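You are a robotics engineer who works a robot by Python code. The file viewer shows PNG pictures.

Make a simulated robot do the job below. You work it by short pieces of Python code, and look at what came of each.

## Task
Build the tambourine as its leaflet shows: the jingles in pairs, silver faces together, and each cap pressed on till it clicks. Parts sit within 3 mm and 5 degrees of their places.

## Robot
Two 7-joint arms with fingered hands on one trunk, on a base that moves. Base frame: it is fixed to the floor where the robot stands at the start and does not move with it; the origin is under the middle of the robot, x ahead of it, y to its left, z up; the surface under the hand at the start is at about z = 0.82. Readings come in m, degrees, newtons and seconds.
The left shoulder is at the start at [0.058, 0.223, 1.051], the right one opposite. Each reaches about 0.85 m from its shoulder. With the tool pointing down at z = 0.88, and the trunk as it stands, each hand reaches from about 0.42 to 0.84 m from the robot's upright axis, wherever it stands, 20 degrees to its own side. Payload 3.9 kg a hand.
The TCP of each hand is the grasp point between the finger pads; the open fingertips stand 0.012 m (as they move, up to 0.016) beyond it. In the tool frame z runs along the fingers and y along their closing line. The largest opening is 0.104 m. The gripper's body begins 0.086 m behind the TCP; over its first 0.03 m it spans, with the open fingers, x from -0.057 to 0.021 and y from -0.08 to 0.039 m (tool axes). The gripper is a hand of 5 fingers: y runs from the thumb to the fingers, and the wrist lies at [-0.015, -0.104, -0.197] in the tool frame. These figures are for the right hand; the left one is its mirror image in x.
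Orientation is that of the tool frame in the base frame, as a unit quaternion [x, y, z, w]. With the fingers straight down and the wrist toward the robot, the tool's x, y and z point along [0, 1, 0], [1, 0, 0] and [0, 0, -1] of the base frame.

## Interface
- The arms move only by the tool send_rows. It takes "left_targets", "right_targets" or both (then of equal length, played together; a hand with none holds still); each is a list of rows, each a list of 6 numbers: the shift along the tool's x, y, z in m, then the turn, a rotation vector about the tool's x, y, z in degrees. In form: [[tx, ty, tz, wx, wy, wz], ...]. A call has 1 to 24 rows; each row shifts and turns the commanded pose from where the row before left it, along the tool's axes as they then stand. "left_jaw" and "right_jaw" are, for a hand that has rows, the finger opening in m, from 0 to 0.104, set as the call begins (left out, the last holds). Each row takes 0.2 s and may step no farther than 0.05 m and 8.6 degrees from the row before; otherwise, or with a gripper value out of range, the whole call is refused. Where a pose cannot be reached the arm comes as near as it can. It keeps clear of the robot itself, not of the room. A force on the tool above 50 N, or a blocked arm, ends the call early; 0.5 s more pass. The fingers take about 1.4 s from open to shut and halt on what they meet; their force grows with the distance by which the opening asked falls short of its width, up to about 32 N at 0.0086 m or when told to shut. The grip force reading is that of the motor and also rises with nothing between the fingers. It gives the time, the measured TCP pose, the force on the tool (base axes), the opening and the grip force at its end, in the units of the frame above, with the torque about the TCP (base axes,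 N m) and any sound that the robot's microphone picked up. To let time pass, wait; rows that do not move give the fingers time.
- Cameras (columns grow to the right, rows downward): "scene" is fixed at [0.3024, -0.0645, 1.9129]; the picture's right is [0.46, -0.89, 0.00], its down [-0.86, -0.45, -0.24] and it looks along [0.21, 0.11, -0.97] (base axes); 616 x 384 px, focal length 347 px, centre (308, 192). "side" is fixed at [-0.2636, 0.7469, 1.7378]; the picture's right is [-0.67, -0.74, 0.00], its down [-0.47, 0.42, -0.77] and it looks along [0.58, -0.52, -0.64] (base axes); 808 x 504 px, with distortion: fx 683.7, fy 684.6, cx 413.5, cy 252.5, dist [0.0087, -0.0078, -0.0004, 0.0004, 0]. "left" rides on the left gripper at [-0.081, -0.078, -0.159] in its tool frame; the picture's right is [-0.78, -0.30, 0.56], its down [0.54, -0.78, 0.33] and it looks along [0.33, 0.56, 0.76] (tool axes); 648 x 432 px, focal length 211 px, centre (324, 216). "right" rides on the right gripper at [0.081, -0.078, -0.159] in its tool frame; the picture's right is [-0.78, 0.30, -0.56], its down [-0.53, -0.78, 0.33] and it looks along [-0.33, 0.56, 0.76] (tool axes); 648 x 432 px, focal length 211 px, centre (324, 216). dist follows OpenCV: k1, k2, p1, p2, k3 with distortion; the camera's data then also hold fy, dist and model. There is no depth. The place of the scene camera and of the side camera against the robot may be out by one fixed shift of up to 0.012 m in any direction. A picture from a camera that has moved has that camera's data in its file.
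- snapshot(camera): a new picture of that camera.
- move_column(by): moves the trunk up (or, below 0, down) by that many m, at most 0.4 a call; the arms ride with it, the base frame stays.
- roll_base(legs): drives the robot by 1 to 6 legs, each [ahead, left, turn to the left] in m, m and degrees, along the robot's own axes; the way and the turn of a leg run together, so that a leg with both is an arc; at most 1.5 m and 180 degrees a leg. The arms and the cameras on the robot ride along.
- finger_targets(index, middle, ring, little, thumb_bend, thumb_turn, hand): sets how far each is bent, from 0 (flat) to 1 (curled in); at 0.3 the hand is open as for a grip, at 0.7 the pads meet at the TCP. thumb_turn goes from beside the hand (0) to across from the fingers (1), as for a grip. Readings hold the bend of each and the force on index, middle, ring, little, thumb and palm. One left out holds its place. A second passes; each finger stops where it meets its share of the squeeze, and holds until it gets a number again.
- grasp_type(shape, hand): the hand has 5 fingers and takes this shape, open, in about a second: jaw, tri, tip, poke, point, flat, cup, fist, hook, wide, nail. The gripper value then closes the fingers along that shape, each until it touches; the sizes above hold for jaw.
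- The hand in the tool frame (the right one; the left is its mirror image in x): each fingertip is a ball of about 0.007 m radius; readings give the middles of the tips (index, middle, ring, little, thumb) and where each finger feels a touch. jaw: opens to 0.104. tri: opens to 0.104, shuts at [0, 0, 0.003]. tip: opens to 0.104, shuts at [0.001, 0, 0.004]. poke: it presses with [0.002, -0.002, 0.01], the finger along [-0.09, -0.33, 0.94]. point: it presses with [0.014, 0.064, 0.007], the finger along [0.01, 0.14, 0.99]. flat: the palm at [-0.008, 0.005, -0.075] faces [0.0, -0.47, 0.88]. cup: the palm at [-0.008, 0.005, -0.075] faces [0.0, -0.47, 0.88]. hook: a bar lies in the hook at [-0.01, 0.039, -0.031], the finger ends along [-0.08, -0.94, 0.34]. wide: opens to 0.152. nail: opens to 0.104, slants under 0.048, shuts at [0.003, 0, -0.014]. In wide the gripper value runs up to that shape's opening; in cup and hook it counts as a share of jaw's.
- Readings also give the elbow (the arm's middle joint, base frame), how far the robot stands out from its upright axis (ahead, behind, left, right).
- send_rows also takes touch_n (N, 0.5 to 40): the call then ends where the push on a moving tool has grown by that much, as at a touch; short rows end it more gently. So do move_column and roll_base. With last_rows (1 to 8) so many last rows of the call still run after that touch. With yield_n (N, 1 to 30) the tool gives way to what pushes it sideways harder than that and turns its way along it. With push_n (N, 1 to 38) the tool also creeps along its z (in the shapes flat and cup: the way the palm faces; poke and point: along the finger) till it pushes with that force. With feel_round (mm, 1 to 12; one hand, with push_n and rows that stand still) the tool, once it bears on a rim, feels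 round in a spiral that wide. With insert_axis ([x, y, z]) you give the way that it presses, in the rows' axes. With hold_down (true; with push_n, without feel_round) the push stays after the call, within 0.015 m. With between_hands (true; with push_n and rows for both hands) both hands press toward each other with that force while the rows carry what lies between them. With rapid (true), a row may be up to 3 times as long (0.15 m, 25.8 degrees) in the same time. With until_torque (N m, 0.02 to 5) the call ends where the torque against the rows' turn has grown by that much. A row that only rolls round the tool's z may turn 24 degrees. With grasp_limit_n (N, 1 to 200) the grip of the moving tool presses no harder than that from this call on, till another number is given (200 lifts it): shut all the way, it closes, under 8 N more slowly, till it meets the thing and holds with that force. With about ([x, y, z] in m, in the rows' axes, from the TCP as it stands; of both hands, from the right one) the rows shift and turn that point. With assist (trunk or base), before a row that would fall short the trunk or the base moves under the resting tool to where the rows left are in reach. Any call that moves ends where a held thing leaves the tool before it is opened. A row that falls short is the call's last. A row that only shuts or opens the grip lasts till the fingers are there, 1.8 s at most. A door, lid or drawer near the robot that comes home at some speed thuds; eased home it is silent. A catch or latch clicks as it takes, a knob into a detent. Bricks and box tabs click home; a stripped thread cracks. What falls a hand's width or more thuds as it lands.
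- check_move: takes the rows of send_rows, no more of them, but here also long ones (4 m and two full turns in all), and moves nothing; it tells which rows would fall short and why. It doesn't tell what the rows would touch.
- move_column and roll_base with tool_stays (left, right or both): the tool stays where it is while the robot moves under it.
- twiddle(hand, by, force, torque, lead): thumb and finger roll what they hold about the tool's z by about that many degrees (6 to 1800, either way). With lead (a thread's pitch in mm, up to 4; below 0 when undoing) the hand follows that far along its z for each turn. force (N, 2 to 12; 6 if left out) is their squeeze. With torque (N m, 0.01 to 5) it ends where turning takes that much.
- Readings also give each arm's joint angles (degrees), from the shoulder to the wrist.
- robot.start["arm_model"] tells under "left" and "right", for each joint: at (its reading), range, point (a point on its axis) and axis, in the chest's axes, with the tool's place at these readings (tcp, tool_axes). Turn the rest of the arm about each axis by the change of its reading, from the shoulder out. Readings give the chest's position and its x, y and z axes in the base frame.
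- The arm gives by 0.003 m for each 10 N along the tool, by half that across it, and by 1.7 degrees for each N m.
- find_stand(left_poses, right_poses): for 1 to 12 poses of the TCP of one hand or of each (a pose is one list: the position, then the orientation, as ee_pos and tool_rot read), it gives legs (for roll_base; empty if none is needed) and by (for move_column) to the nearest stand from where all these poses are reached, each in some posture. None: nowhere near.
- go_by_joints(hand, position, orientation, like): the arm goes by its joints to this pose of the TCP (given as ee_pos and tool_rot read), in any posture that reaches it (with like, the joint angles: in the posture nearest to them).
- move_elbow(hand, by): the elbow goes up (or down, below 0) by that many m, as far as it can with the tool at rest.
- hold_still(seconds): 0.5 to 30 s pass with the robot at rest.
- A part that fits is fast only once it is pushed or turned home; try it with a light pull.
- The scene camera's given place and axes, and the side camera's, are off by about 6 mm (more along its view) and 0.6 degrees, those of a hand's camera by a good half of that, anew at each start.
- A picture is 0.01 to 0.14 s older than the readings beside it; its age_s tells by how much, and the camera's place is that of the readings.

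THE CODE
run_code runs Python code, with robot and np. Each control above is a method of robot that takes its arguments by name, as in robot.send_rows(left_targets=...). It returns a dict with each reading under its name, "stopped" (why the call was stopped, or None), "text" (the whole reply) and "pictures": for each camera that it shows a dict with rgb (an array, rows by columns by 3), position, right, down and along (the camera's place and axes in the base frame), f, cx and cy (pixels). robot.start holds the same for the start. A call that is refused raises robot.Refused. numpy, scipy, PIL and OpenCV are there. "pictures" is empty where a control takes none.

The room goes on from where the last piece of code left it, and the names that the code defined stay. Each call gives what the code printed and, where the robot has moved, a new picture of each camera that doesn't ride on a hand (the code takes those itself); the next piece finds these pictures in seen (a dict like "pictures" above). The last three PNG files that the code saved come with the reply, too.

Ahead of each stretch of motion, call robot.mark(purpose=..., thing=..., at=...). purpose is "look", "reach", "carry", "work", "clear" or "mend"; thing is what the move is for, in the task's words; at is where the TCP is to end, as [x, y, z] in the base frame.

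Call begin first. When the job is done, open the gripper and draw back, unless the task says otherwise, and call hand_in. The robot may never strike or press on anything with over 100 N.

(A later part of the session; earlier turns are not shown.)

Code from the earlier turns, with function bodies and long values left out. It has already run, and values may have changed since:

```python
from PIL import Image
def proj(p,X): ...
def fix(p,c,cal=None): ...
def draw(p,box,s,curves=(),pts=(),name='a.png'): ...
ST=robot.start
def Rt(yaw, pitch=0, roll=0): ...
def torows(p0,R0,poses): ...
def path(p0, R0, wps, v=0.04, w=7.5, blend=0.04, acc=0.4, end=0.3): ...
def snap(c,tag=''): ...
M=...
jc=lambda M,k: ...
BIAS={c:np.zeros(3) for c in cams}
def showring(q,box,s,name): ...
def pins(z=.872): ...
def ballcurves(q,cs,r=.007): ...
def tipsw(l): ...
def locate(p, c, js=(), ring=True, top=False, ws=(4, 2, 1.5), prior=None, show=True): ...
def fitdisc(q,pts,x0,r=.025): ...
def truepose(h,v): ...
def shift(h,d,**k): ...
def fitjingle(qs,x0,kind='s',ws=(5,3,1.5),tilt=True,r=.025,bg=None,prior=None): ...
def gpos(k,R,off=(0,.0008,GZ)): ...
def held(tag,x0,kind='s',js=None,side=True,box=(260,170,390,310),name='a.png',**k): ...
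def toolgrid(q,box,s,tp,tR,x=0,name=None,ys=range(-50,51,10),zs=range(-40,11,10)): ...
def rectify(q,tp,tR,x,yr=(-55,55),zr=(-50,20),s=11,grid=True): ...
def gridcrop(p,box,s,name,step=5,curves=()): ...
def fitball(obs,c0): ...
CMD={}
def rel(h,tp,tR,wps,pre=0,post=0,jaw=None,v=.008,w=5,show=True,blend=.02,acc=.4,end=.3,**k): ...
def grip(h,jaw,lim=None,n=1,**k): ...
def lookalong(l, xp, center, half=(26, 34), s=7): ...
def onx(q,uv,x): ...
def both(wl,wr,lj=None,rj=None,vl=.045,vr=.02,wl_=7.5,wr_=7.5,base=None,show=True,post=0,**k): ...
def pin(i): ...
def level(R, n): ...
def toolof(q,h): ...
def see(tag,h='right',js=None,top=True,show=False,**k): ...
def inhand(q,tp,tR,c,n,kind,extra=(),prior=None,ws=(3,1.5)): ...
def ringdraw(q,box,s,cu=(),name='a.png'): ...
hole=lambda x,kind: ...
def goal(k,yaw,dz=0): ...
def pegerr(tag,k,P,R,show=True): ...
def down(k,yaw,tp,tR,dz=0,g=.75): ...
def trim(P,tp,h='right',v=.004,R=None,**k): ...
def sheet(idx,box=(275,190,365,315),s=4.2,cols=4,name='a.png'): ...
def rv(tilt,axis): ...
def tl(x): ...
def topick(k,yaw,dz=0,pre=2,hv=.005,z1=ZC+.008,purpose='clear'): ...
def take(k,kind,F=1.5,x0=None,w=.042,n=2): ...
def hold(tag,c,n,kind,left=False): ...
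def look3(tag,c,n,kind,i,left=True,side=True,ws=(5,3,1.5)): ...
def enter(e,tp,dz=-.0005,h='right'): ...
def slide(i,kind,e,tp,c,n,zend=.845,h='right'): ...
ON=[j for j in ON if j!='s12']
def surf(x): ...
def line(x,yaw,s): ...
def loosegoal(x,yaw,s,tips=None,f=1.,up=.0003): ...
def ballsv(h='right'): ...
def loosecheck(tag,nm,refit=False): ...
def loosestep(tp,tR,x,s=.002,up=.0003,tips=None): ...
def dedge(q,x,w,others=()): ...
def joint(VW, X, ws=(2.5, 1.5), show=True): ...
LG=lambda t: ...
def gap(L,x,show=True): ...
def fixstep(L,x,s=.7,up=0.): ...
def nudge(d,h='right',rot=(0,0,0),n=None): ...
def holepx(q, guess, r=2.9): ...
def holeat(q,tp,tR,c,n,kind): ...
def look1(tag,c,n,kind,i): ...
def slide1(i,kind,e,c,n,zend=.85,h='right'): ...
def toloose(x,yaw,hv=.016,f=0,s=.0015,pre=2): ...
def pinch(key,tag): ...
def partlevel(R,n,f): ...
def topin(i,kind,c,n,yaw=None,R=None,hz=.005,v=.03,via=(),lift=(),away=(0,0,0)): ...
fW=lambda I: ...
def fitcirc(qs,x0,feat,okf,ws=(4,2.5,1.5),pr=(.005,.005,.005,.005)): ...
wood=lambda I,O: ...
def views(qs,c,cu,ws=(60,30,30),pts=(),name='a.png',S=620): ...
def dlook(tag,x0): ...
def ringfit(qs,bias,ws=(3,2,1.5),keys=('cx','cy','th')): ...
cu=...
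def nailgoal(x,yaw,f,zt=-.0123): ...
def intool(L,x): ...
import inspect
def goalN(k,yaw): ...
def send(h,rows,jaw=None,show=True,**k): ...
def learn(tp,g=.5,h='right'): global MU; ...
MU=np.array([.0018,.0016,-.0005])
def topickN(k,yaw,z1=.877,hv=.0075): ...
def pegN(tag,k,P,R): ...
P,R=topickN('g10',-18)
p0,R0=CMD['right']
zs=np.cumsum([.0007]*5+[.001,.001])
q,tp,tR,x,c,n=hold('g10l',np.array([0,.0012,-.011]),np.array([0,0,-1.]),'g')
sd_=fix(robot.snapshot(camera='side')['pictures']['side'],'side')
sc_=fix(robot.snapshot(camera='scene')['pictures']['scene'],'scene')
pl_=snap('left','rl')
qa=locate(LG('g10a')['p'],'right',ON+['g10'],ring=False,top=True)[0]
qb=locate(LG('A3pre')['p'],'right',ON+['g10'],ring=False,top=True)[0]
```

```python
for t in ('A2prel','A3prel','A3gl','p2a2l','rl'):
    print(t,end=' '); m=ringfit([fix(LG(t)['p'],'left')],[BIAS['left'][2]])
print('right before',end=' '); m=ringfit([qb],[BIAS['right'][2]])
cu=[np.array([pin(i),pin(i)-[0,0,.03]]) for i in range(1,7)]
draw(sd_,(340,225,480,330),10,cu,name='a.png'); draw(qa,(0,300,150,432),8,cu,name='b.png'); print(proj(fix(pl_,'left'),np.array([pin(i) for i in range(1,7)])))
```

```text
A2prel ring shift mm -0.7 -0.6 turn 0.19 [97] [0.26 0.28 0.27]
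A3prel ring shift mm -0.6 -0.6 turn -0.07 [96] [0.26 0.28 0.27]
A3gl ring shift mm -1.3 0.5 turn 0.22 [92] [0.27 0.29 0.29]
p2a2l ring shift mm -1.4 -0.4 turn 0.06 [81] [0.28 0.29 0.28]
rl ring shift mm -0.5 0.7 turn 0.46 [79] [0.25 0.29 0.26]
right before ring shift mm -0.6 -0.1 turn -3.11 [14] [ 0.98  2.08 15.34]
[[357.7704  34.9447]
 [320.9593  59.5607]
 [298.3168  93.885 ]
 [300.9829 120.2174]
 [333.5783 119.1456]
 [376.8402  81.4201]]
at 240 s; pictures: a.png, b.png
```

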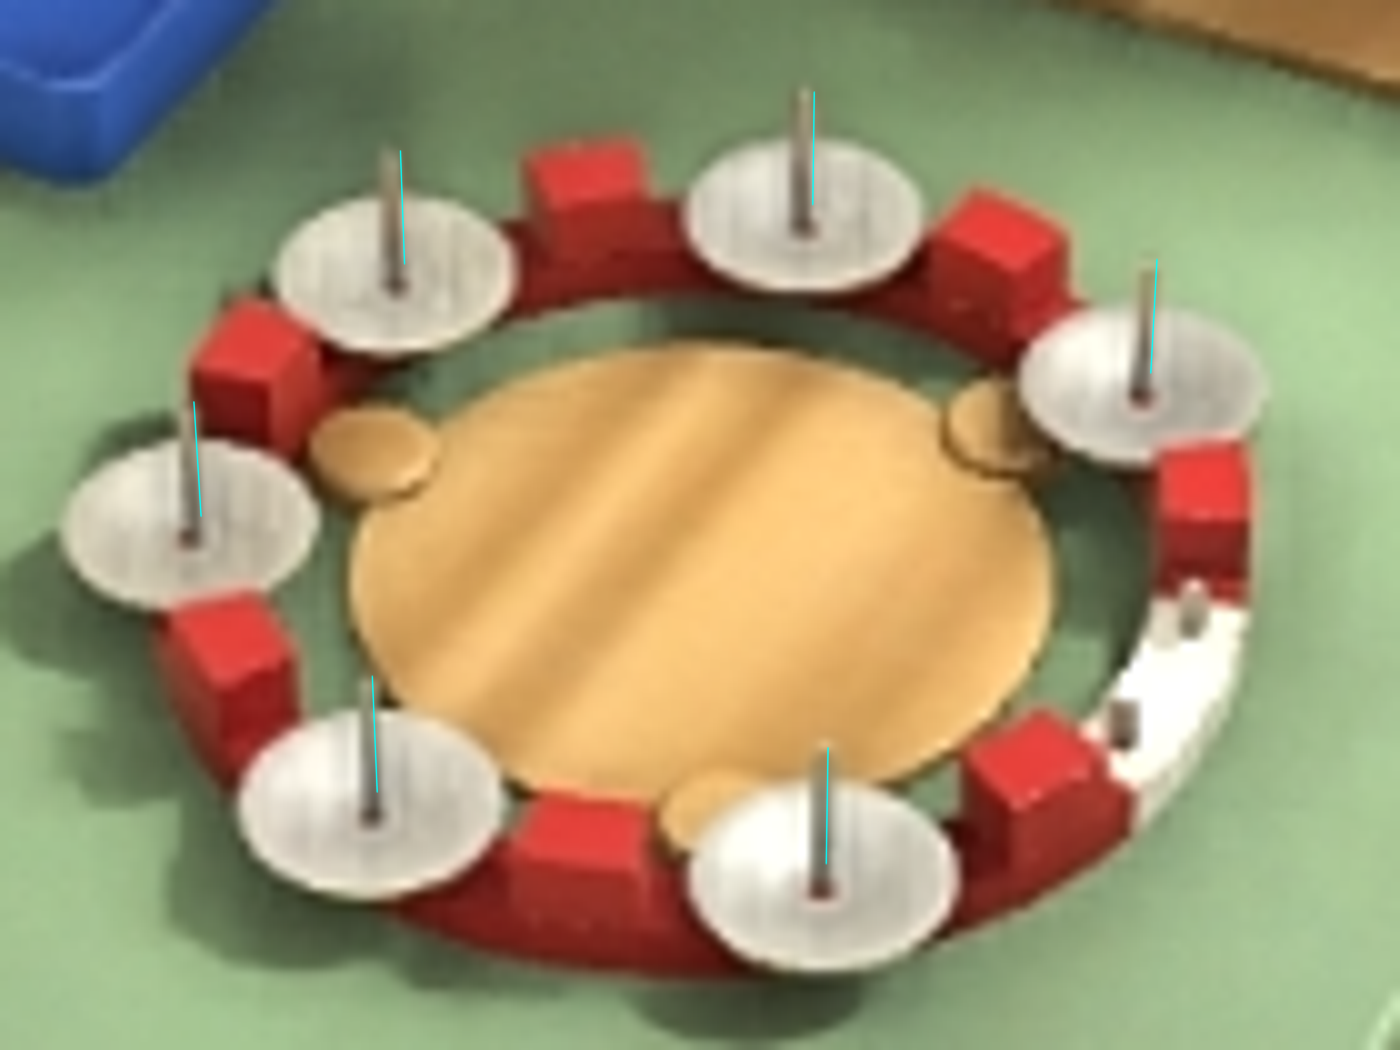

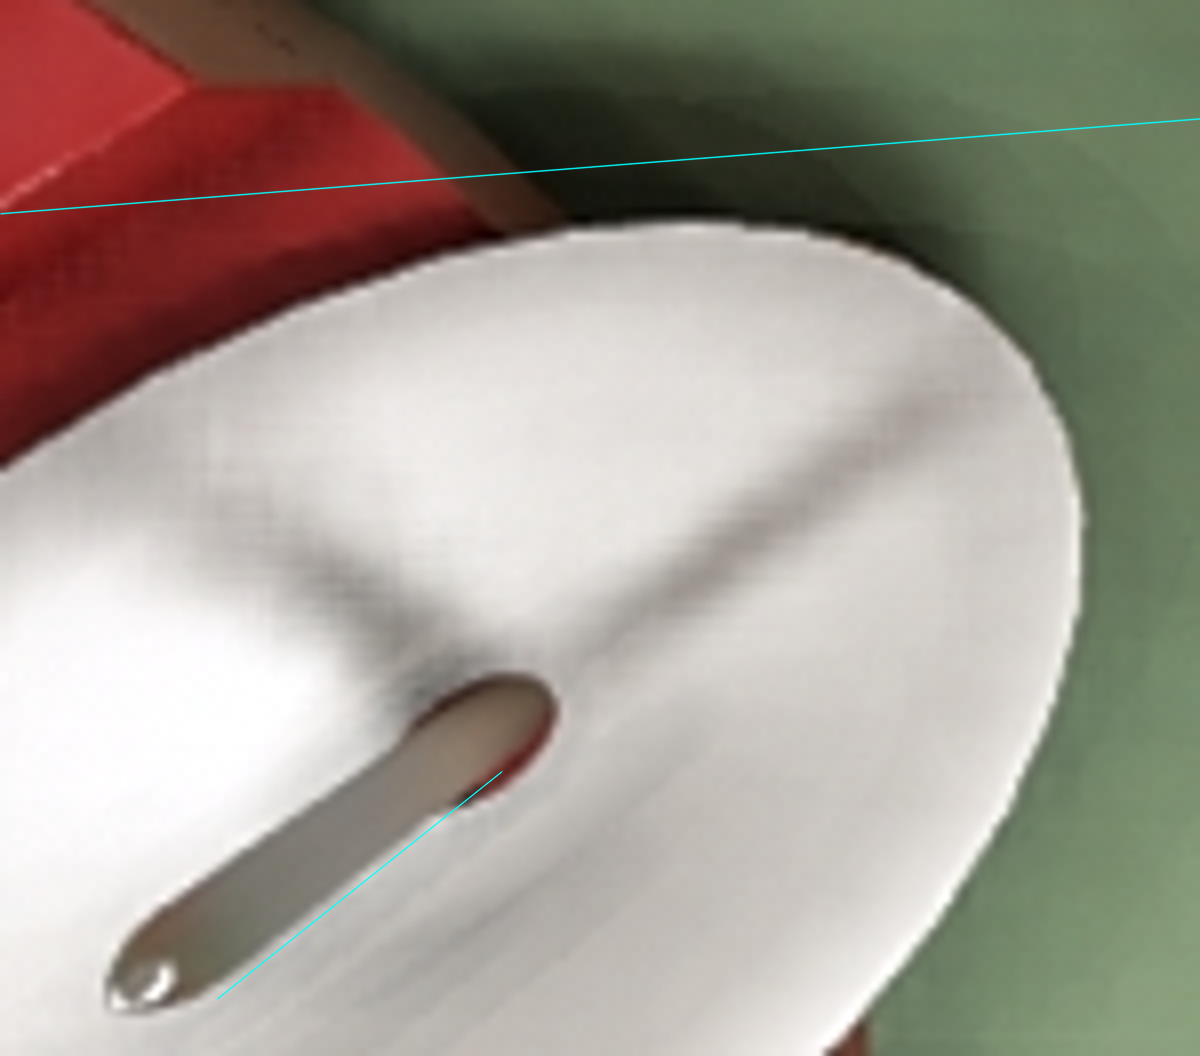

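```python
M['cx']+=.0004; M['cy']+=.0014; M['th']+=np.radians(.33)
cu=[np.array([pin(i),pin(i)-[0,0,.03]]) for i in (2,)]
draw(qa,(0,300,150,432),5,cu,name='c.png')
def topinN(i,c,n,yaw,hz=.005,first=(.002,.005,.009)):
    p0,R0=CMD['right']; R=Rt(yaw,.4); hc=c+np.asarray(n)*.004; hov=pin(i)+[0,0,hz]-R.apply(hc)-MU
    robot.mark(purpose='carry',thing='gold-up jingle onto pin %d'%i,at=[float(hov[0]),float(hov[1]),.842])
    d=np.r_[hov[:2]-p0[:2],0]; d/=np.linalg.norm(d); ps=[(p0+[0,0,z],R0) for z in first]; s=ps[-1][0]; zc=.876
    ps+=path(s,R0,[(s+[0,0,.014],R0),(np.r_[p0[:2]+d[:2]*.04,zc],R0),(np.r_[hov[:2],zc],R),(hov,R)],.032,6.5,.012,.3,.15); print('rows',len(ps),hov)
    rows=torows(p0,R0,ps); nb=-(-len(rows)//24); m=-(-len(rows)//nb)
    for j in range(0,len(rows),m):
        r=send('right',rows[j:j+m])
        if r['stopped']: break
    return r
r=topinN(2,c,n,-24)
q,tp,tR,x,e,c2,n2=look3('q2a',c,n,'g',2); learn(tp)
```

```text
rows 13 [ 0.5444 -0.026   0.8618]
t 243.0 stop None pos [ 0.5467 -0.0238  0.863 ] F [0.6, 0.6, -0.9] w 0.0422 g 2.7 ff [4.7, 0.0, 0.1, 0.1, 3.8, 0.0] q [107.4, 15.3, -97.7, 97.3, 60.7, -94.0, 106.2]
   read-cmd [2.3 2.2 1.2]
jingle [ 0.5478 -0.0236  0.8734] tilt [ 1.9 -0.4] n [80, 40, 67] rms 0.3 sd [0.1 0.2 0.2] [0.4 0.5]
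hole-pin [0.3 0.7 5.4] in tool [  0.7   0.9 -11.4] [-0.033  0.015 -0.999] tilt 1.9 axis -12.0 vis-cmd [2.4 2.1 0.2]
at 243 s; pictures: scene, side, c.png, a.png, b.png
```

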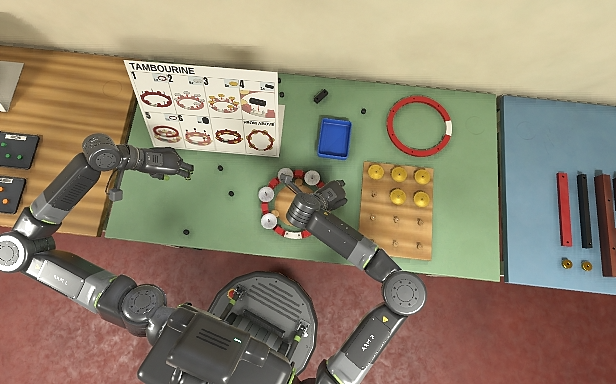

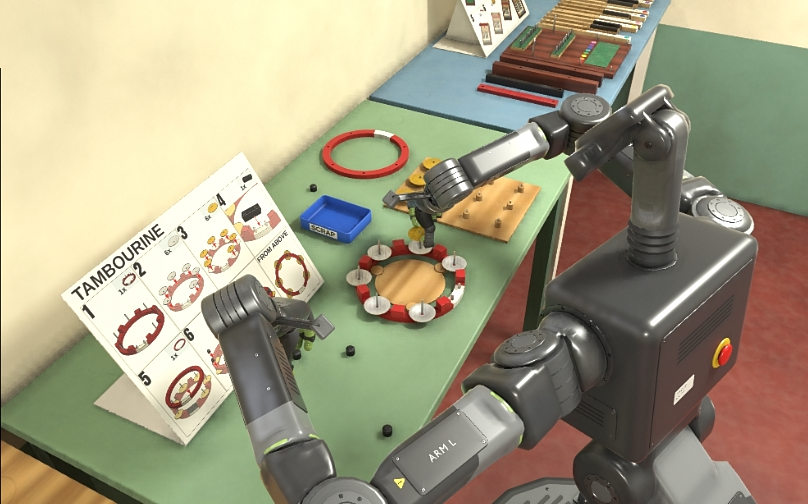

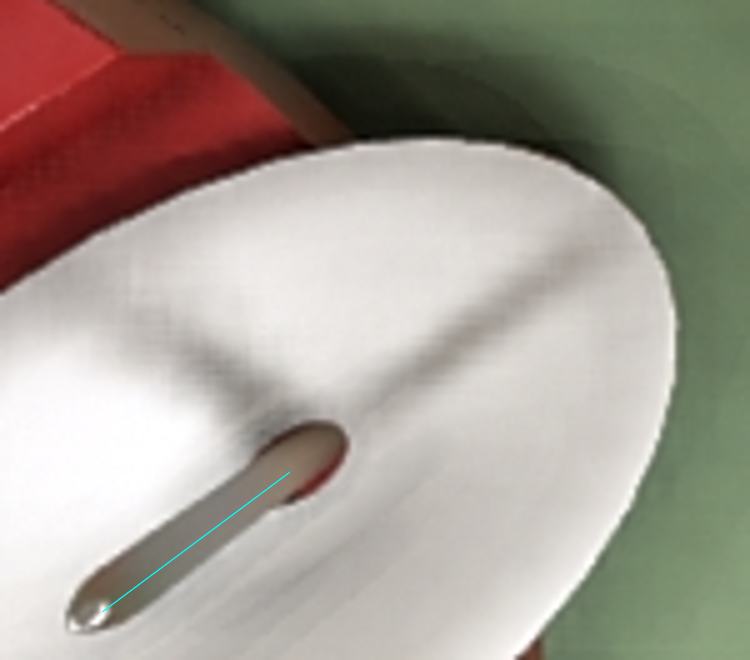

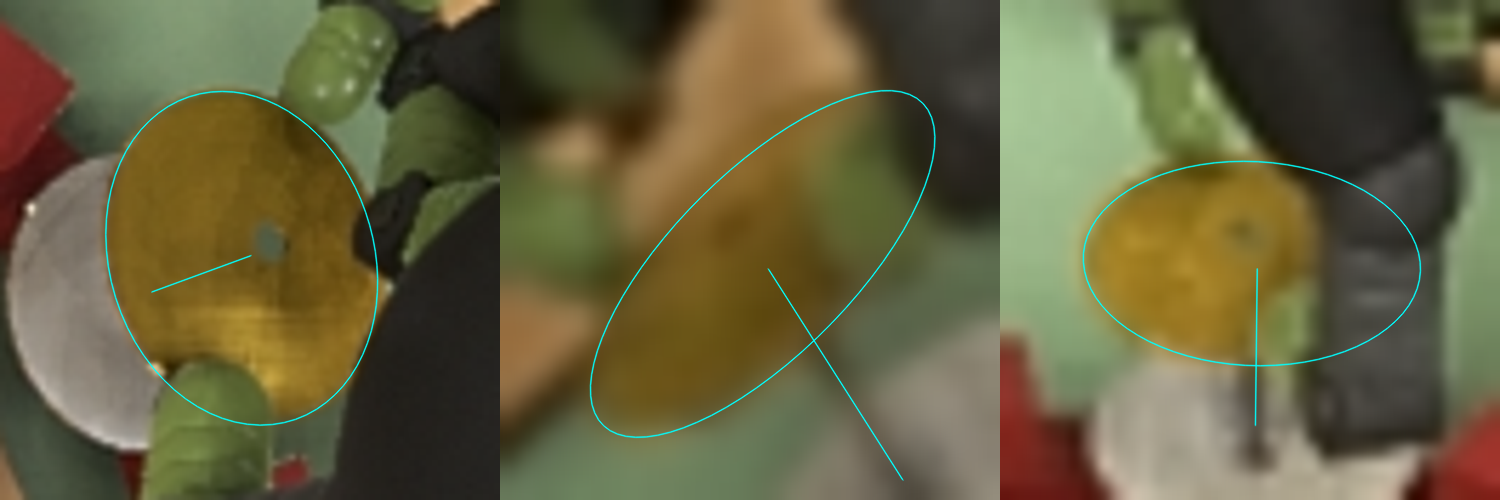

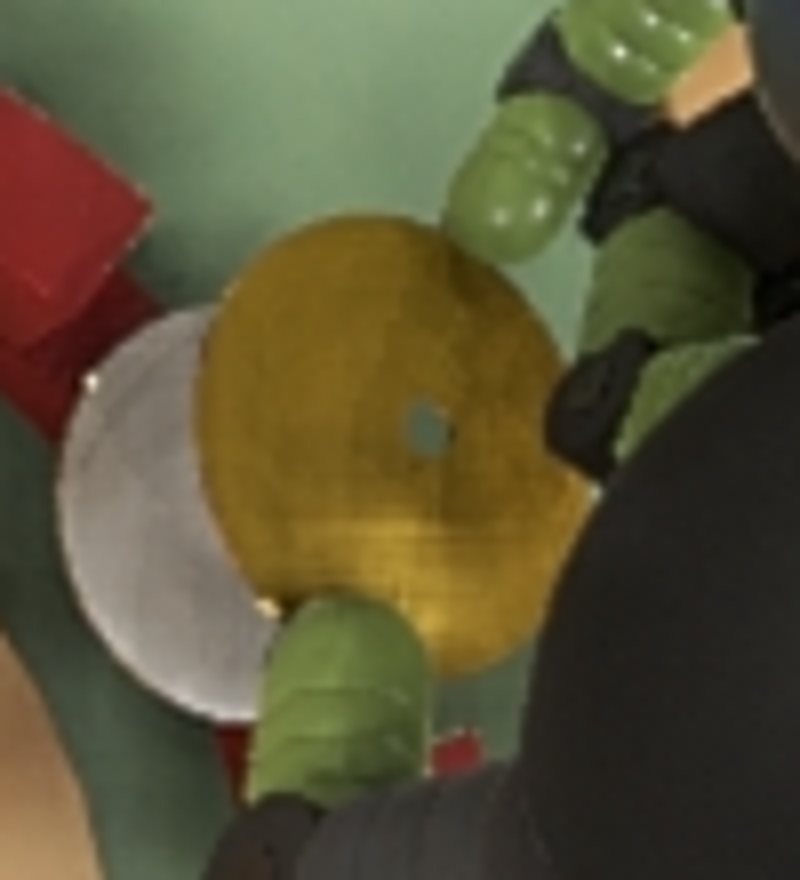

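```python
def downN(i,e,tp,c,n,zend=.842,kind='g'):
    p0,R0=CMD['right']; lat=np.r_[-e[:2]-.25*(MU-(tp-p0))[:2],0]; dz=tp[2]-zend; zs=[.001,.003,.0055,.008,.0115]
    while zs[-1]<dz-.0065: zs.append(zs[-1]+.005)
    zs+=[(zs[-1]+dz)/2+.0005,dz]
    robot.mark(purpose='carry',thing='gold-up jingle down pin %d'%i,at=[float(p0[0]),float(p0[1]),zend])
    r=send('right',torows(p0,R0,[(p0+lat*min(1,(j+1)/2)-[0,0,z],R0) for j,z in enumerate(zs)]),touch_n=2.5)
    return look1('q%dc'%i,c,n,kind,i)
c,n=c2,n2
q,tp,tR,e=downN(2,e,tp,c,n)
```

```text
t 245.0 stop None pos [ 0.5471 -0.024   0.84  ] F [-0.4, -0.6, -0.1] w 0.0422 g 2.7 ff [4.8, 0.0, 0.0, 0.0, 3.8, 0.0] q [105.3, 15.2, -99.7, 97.1, 58.6, -92.1, 107.5]
   read-cmd [ 3.   2.6 -1.8]
hole-pin [  0.7  -0.4 -15.6] vis-cmd [ 3.   1.6 -0.9] [[-0.0012, 0.024, -0.0088], None, None, None, [0.0046, -0.0242, -0.0073]]
at 245 s; pictures: scene, side, a.png
```

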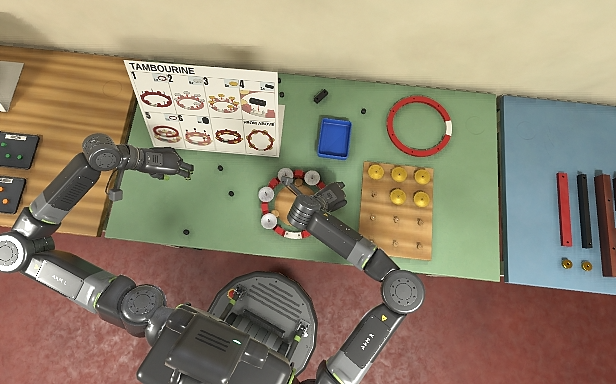

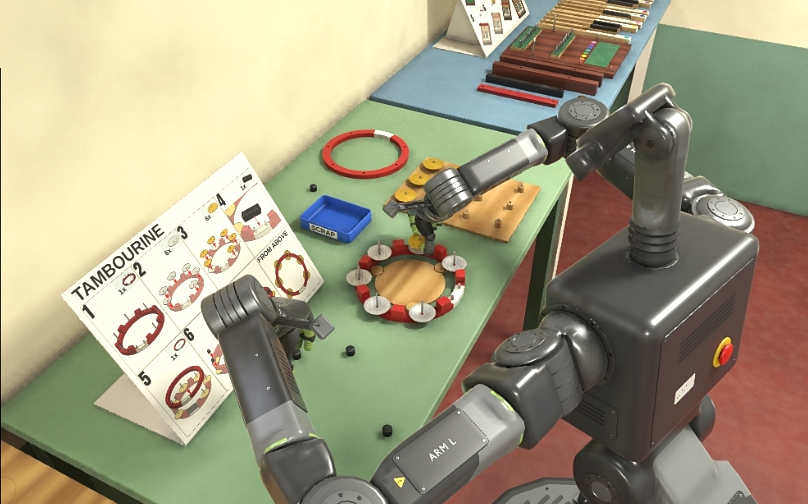

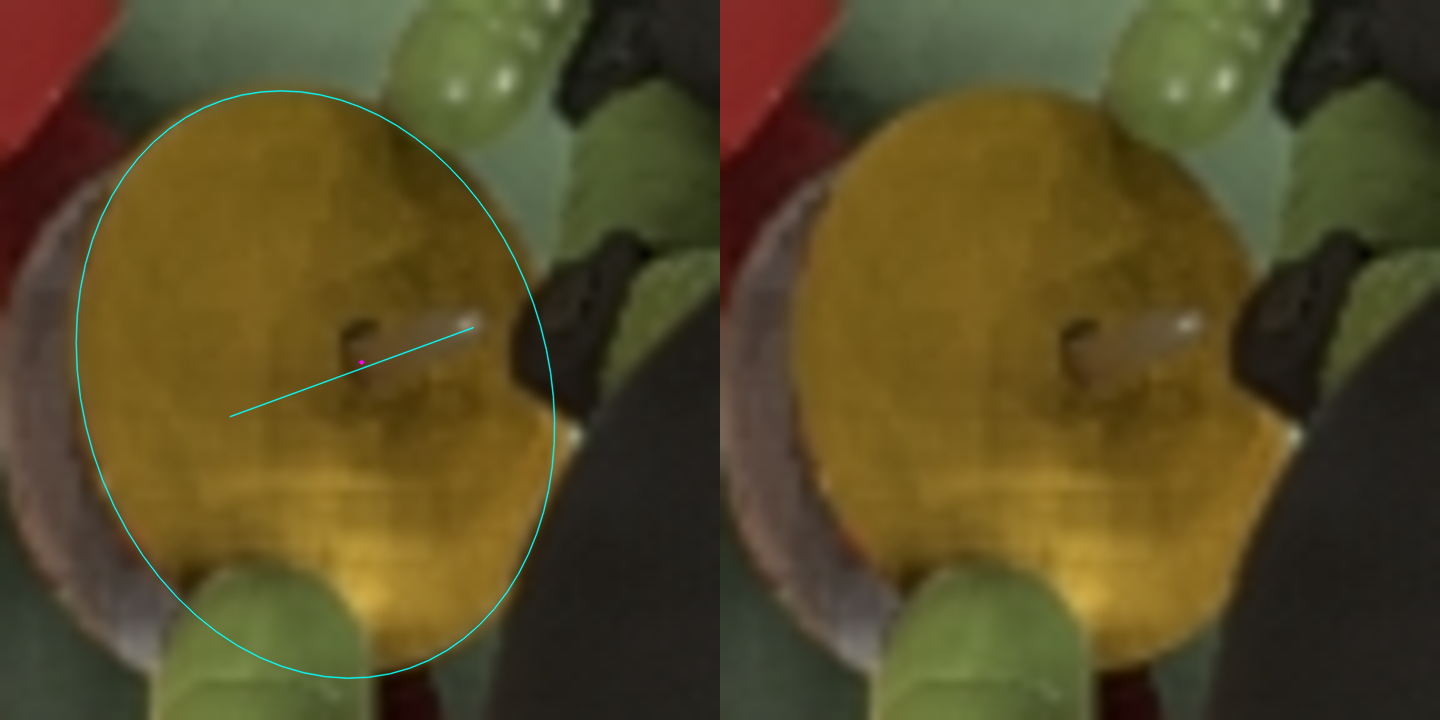

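```python
ZGT=.8432; GOFF=np.array([.0004,.0014,-.0130]); learn(tp,.3)
def goalN(k,yaw):
    R=Rt(yaw,.6); return np.r_[jc(M,k)[:2],ZGT]-R.apply(GOFF),R
def topickN(k,yaw,z1=.879,hv=.008,zt=.868):
    P,R=goalN(k,yaw); p0,R0=CMD['right']
    robot.mark(purpose='clear',thing='gold-up jingle on its pin',at=[float(p0[0]),float(p0[1]),z1])
    send('right',[[0.]*6],.049,show=False)
    robot.mark(purpose='reach',thing='gold-up jingle on the rack',at=[float(v) for v in P])
    d=np.r_[P[:2]-p0[:2],0]; L=np.linalg.norm(d); d/=L
    ps=path(p0,R0,[([p0[0],p0[1],z1+.004],R0),([P[0]-MU[0],P[1]-MU[1],zt],R),(P-MU+[0,0,hv],R)],.042,7.8,.012,.4,.2)
    print('rows',len(ps)); send('right',torows(p0,R0,ps)); return P,R
def downpeg(P,tp):
    p0,R0=CMD['right']; st=P-tp-.3*(MU-(tp-p0)); print('   step',np.round(st*1000,1))
    return send('right',torows(p0,R0,[(p0+st*f,R0) for f in ([.6,.6,.15],[1,1,.42],[1,1,.72],[1,1,.92],[1,1,1])]))
K='g02'; P,R=topickN(K,-8)
q,tp,tR,x=pegN(K+'a',K,P,R); learn(tp)
Image.fromarray(q['rgb']).resize((1296,864),Image.BICUBIC).save('b.png')
```

```text
rows 12
t 248.9 stop None pos [ 0.7551 -0.2623  0.837 ] F [0.1, -0.1, -0.2] w 0.0497 g 0.0 ff [0.0, 0.0, 0.0, 0.1, 0.1, 0.1] q [99.1, 27.4, -94.0, 49.0, 70.7, -54.7, 37.8]
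   read-cmd [ 2.4  1.8 -1.5]
jingle [ 0.7564 -0.2624  0.843 ] tilt [-1.7  0.1] n [94] rms 0.33 sd [0.2 0.2 0.3] [0.6 0.6]
moved [ 0.1 -0.2 -0.3]
rim top in tool [ 0.7  2.2 -7. ] tool-goal [-0.9 -0.1  5.9] rot [-0.2  0.3  0.5] vis-cmd [ 1.5  1.6 -2.4] balls [[0.5, 31.6, -16.8], [-0.7, -30.0, -17.2]] None
at 249 s; pictures: scene, side, a.png, b.png
```

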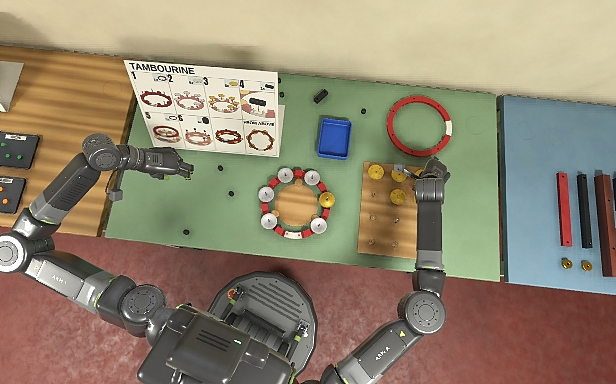

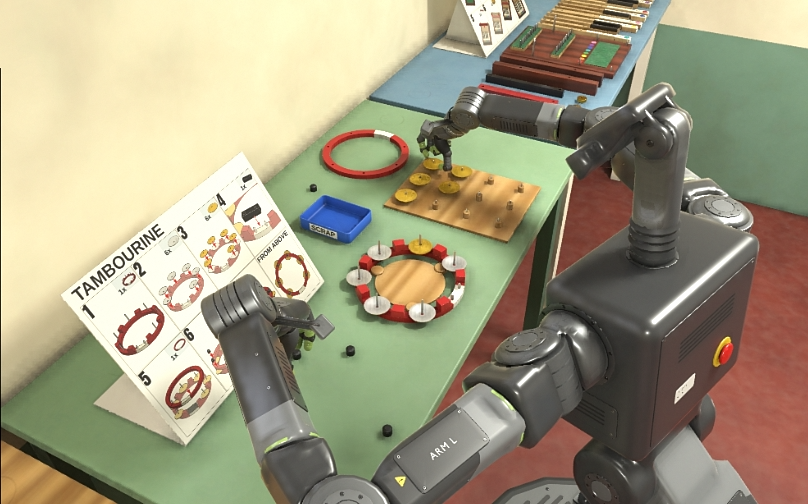

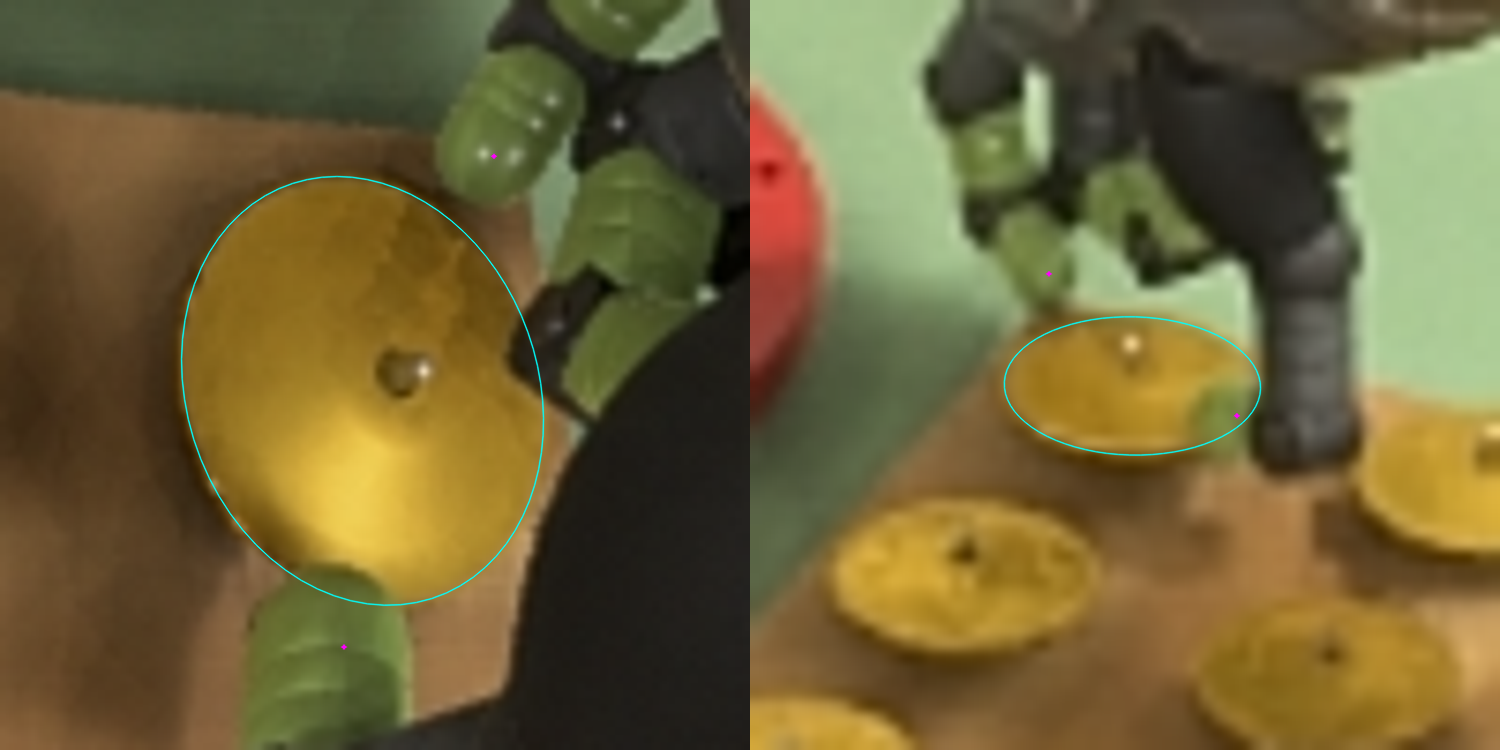

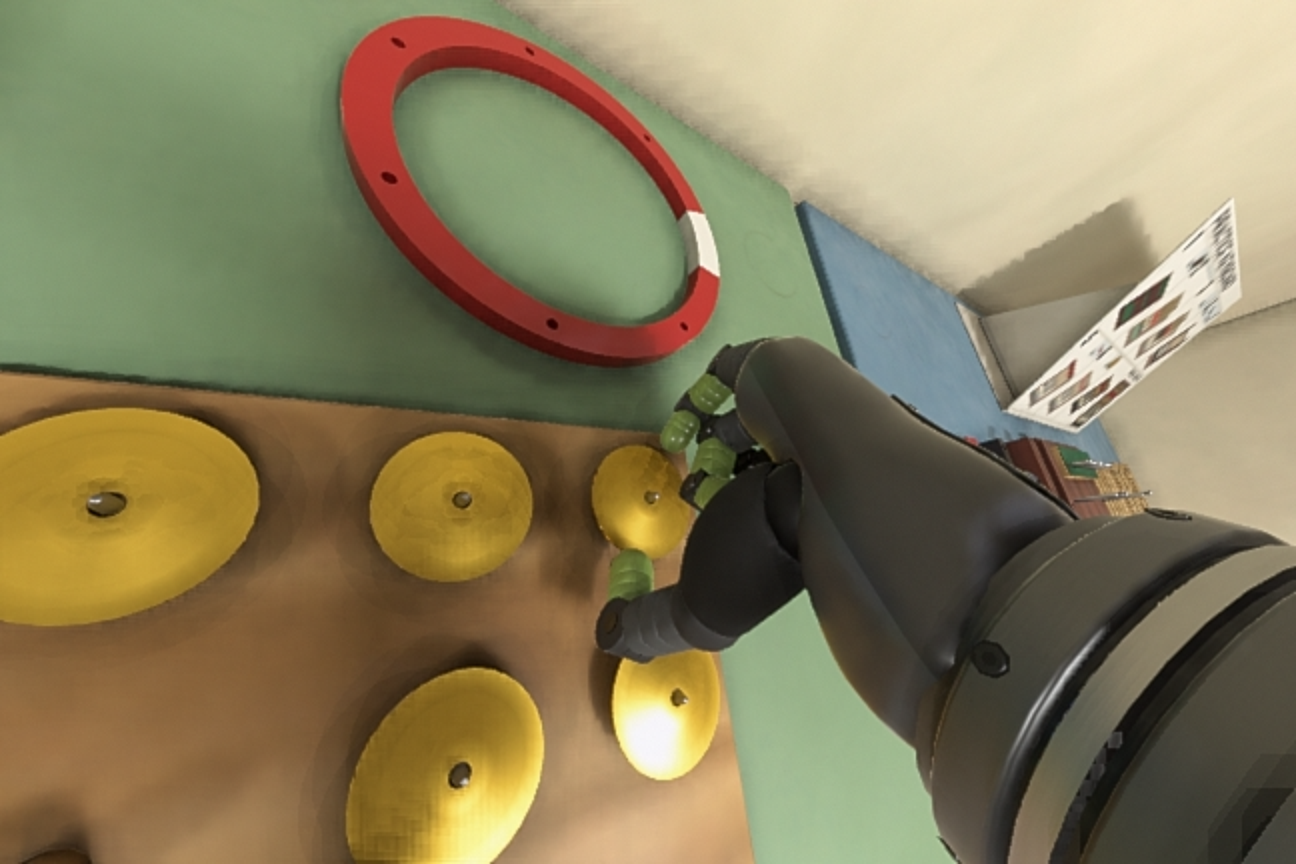

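```python
r=downpeg(P,tp)
q,tp,tR,x=pegN(K+'b',K,P,R); learn(tp)
```

```text
step [ 0.8  0.1 -6.2]
t 250.2 stop None pos [ 0.755  -0.2635  0.8305] F [-0.3, -0.2, 1.2] w 0.0497 g 0.1 ff [0.1, 0.0, 0.0, 0.0, 0.0, 0.1] q [98.6, 27.5, -94.0, 48.9, 70.7, -54.1, 37.3]
   read-cmd [ 1.5  0.5 -1.8]
jingle [ 0.7567 -0.2625  0.8429] tilt [-1.   1.7] n [101] rms 0.3 sd [0.1 0.2 0.3] [0.5 0.4]
moved [ 0.3 -0.3 -0.3]
rim top in tool [  1.2   2.8 -12.3] tool-goal [-1.4 -0.6  0.7] rot [-0.2  0.2  0. ] vis-cmd [ 0.2  1.  -1.4] balls [[0.5, 31.6, -16.8], [-0.7, -30.0, -17.2]] None
at 250 s; pictures: scene, side, a.png
```

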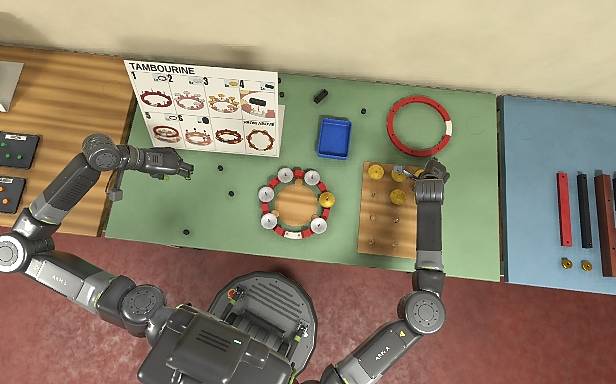

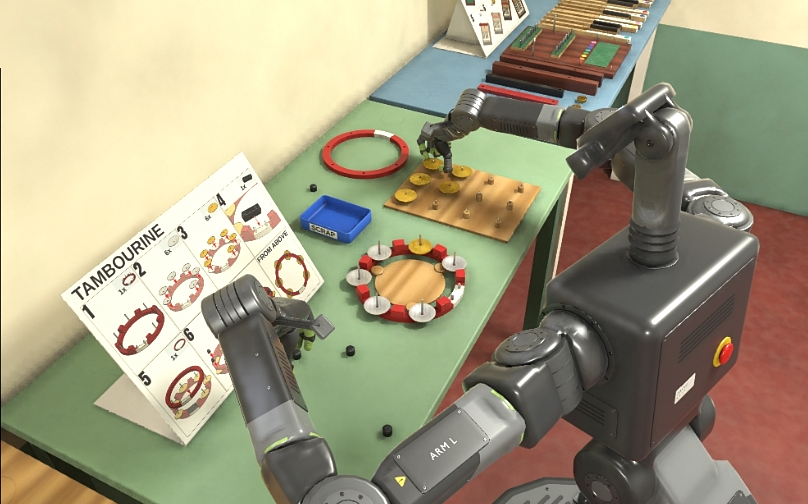

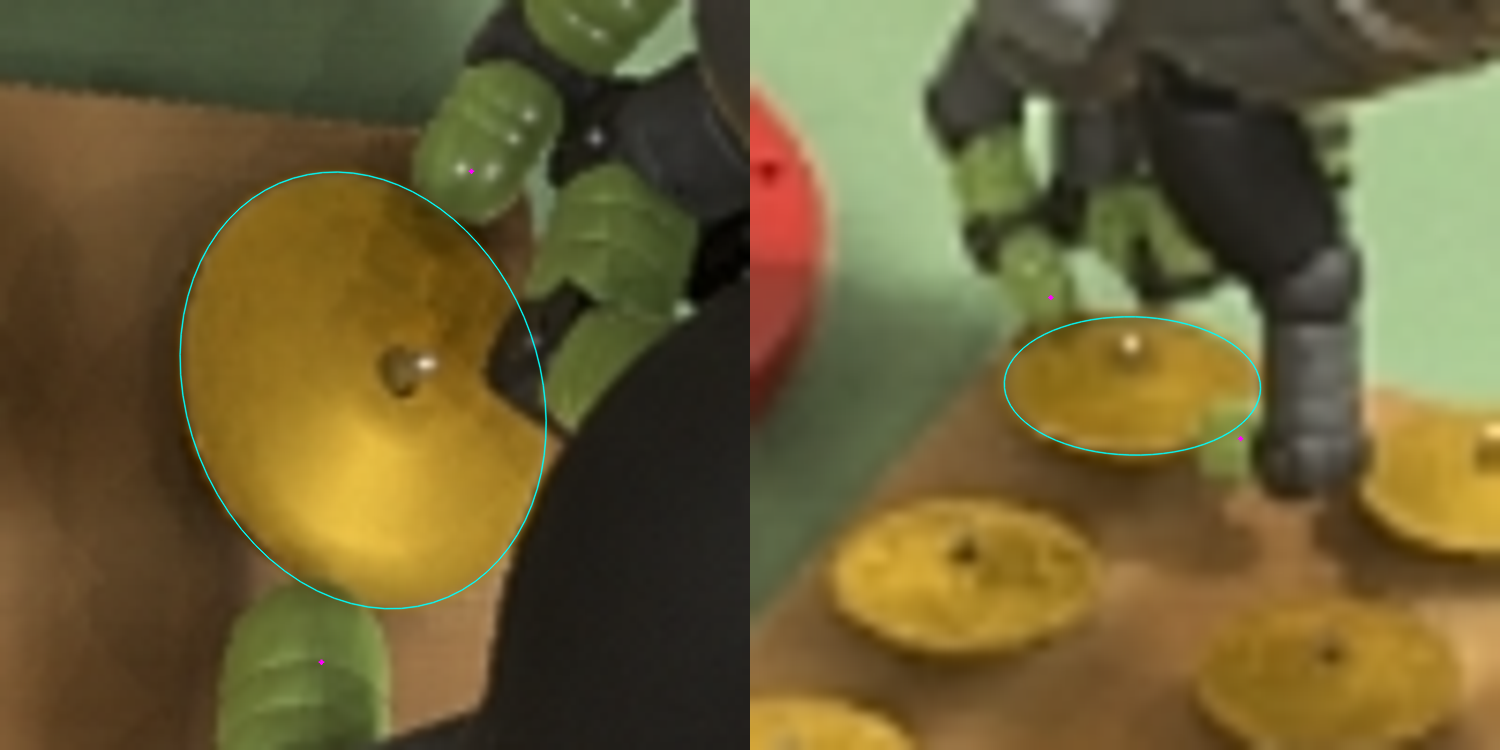

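```python
def seat(K,P,tp,tR,x):
    G=np.r_[x[:2]*.5+jc(M,K)[:2]*.5,ZGT]; d=tR.inv().apply(G-tp)-GOFF; d[2]=d[2]
    if abs(d[0])>.0015 or abs(d[1])>.001 or abs(d[2])>.0007:
        print('   nudge',np.round(d*1000,1)); send('right',[[float(v) for v in d*.9]+[0.,0.,0.]],show=False)
        q,tp,tR,x=pegN(K+'c',K,P,R); d=tR.inv().apply(G-tp)-GOFF
    if abs(d[0])>.0022 or abs(d[1])>.0015 or abs(d[2])>.0011: print('NOT CLOSED',d*1000); return None
    send('right',[[float(v) for v in d*.7]+[0.,0.,0.]]+[[0.]*6]*2,.037,grasp_limit_n=3)
    return pegN(K+'d',K,P,R)
o=seat(K,P,tp,tR,x)
```

```text
nudge [0.6 1.6 0.7]
jingle [ 0.7564 -0.2624  0.843 ] tilt [-0.2 -0.4] n [100] rms 0.28 sd [0.2 0.2 0.3] [0.5 0.5]
moved [ 0.  -0.2 -0.3]
rim top in tool [  1.    1.4 -12.5] tool-goal [-0.  -0.5  0.5] rot [-0.2  0.2  0. ] vis-cmd [ 0.1  0.7 -1. ] balls [[0.5, 31.6, -16.8], [-0.7, -30.0, -17.2]] None
t 251.8 stop None pos [ 0.7558 -0.2641  0.8314] F [-1.1, 1.1, 1.9] w 0.0431 g 2.7 ff [2.5, 0.0, 0.1, 0.0, 4.5, 0.0] q [98.5, 27.0, -93.7, 47.8, 71.0, -54.0, 36.5]
   read-cmd [ 0.7 -0.8  0.1]
jingle [ 0.7567 -0.2626  0.843 ] tilt [ 0.7 -1.5] n [87] rms 0.27 sd [0.2 0.2 0.3] [0.5 0.5]
moved [ 0.3 -0.4 -0.2]
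rim top in tool [  1.2   1.1 -12.1] tool-goal [ 0.2 -0.8  0.9] rot [-0.2  0.2  0. ] vis-cmd [ 0.2  0.1 -0.2] balls [[0.1, 30.2, -17.4], [0.7, -26.8, -18.6]] [[-0.0025, 0.025, -0.0081], None, None, None, [0.0022, -0.0246, -0.0091]]
at 252 s; pictures: scene, side, a.png
```

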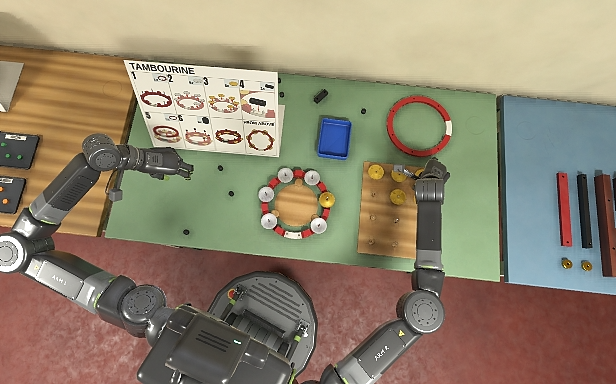

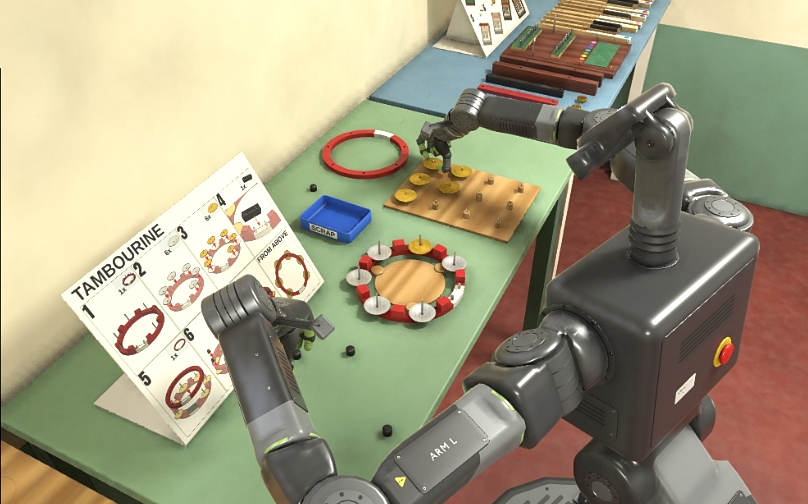

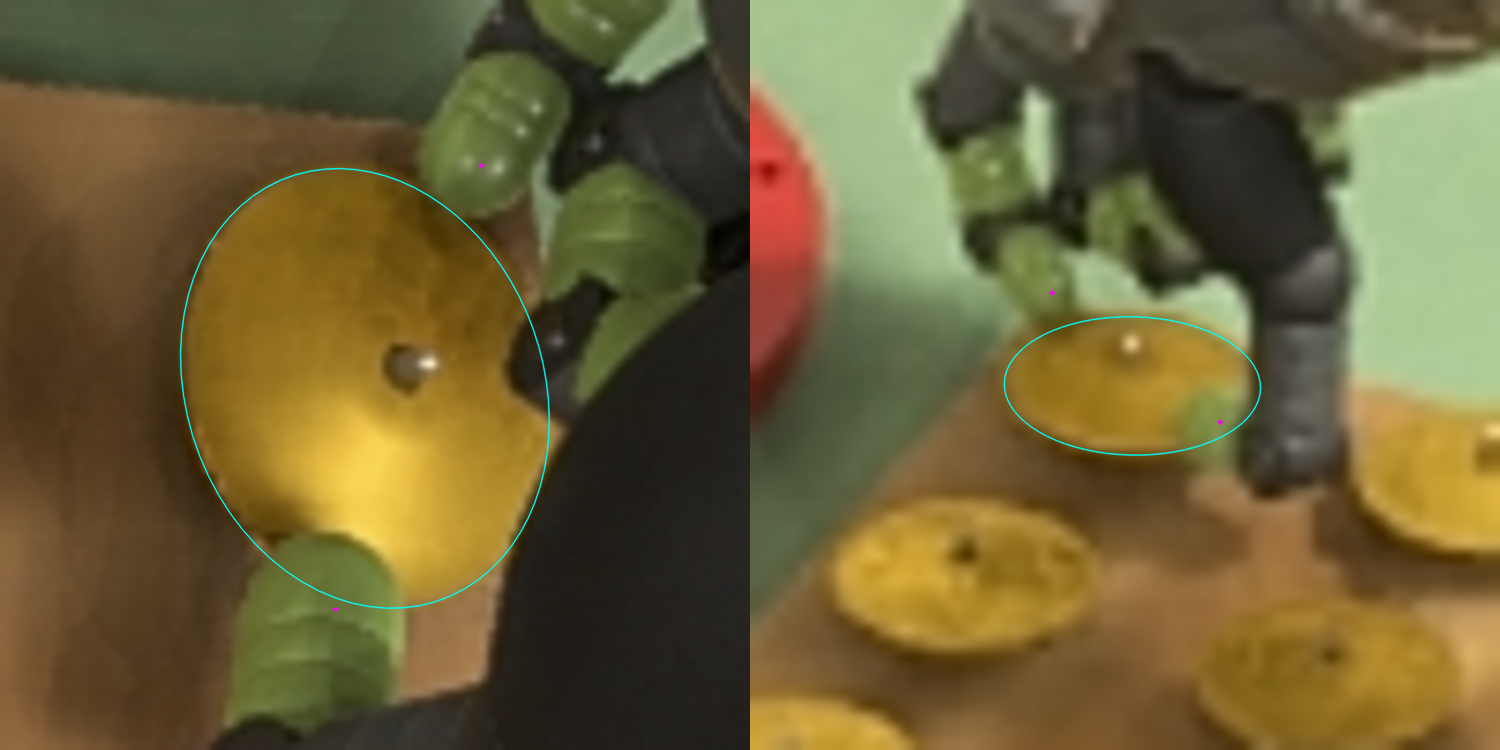

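```python
def liftN(K,i):
    robot.mark(purpose='carry',thing='gold-up jingle onto pin %d'%i,at=[float(v) for v in pin(i)[:2]]+[.842])
    p0,R0=CMD['right']; zs=np.cumsum([.0007]*4+[.001,.0012])
    r=send('right',torows(p0,R0,[(p0+[0,0,z],R0) for z in zs]))
    print(ST.get('right_touch'),np.array(ST['right_fingertips'])[[0,4]]*1000)
    if K in ON: ON.remove(K)
    q,tp,tR,x,c,n=hold(K+'l',np.array([0,.0012,-.011]),np.array([0,0,-1.]),'g')
    ff=ST['right_finger forces']; ok=(not r['stopped']) and ff[0]>1.2 and ff[4]>1.2 and abs(c[2]+.0113)<.0012 and abs(n[1])<.06 and x[2]>.8442
    print('ok',ok); return ok,c,n
ok,c,n=liftN(K,3)
if ok:
    r=topinN(3,c,n,-3)
    q,tp,tR,x,e,c,n=look3('q3a',c,n,'g',3); learn(tp)
```

```text
t 253.4 stop None pos [ 0.7564 -0.2633  0.8367] F [0.0, 0.5, 0.9] w 0.0425 g 3.3 ff [1.6, 0.0, 0.0, 0.0, 3.2, 0.0] q [98.9, 27.0, -93.5, 47.9, 71.1, -54.6, 36.4]
   read-cmd [1.3 0.  0.4]
[[-0.0027, 0.0247, -0.0078], None, None, None, [0.0005, -0.0252, -0.0077]] [[  1.2  27.6 -14.6]
 [  1.  -29.5 -14.4]]
jingle [ 0.7571 -0.2629  0.8474] tilt [ 2.9 -1.4] n [84, 88] rms 0.25 sd [0.2 0.2 0.3] [0.4 0.5]
in tool [  0.2   1.4 -10.9] [-0.05  -0.003 -0.999] tilt 3.2 axis -26.3 vis-cmd [0.8 0.4 0.3]
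ok True
rows 19 [0.5872 0.0502 0.8635]
t 257.6 stop None pos [0.5906 0.0512 0.8636] F [-0.8, -0.1, -0.9] w 0.0422 g 2.7 ff [2.0, 0.1, 0.1, 0.0, 3.8, 0.1] q [105.9, 7.4, -97.2, 82.7, 59.8, -78.3, 83.8]
   read-cmd [3.4 1.  0.1]
jingle [0.591  0.0509 0.8753] tilt [6.6 0.7] n [85, 76, 93] rms 0.27 sd [0.2 0.1 0.2] [0.3 0.4]
hole-pin [ 1.5 -1.   7.3] in tool [  0.9   1.3 -11.4] [-0.116  0.026 -0.993] tilt 6.6 axis 6.2 vis-cmd [ 2.6 -0.2  0.4]
at 258 s; pictures: scene, side, a.png, b.png
```

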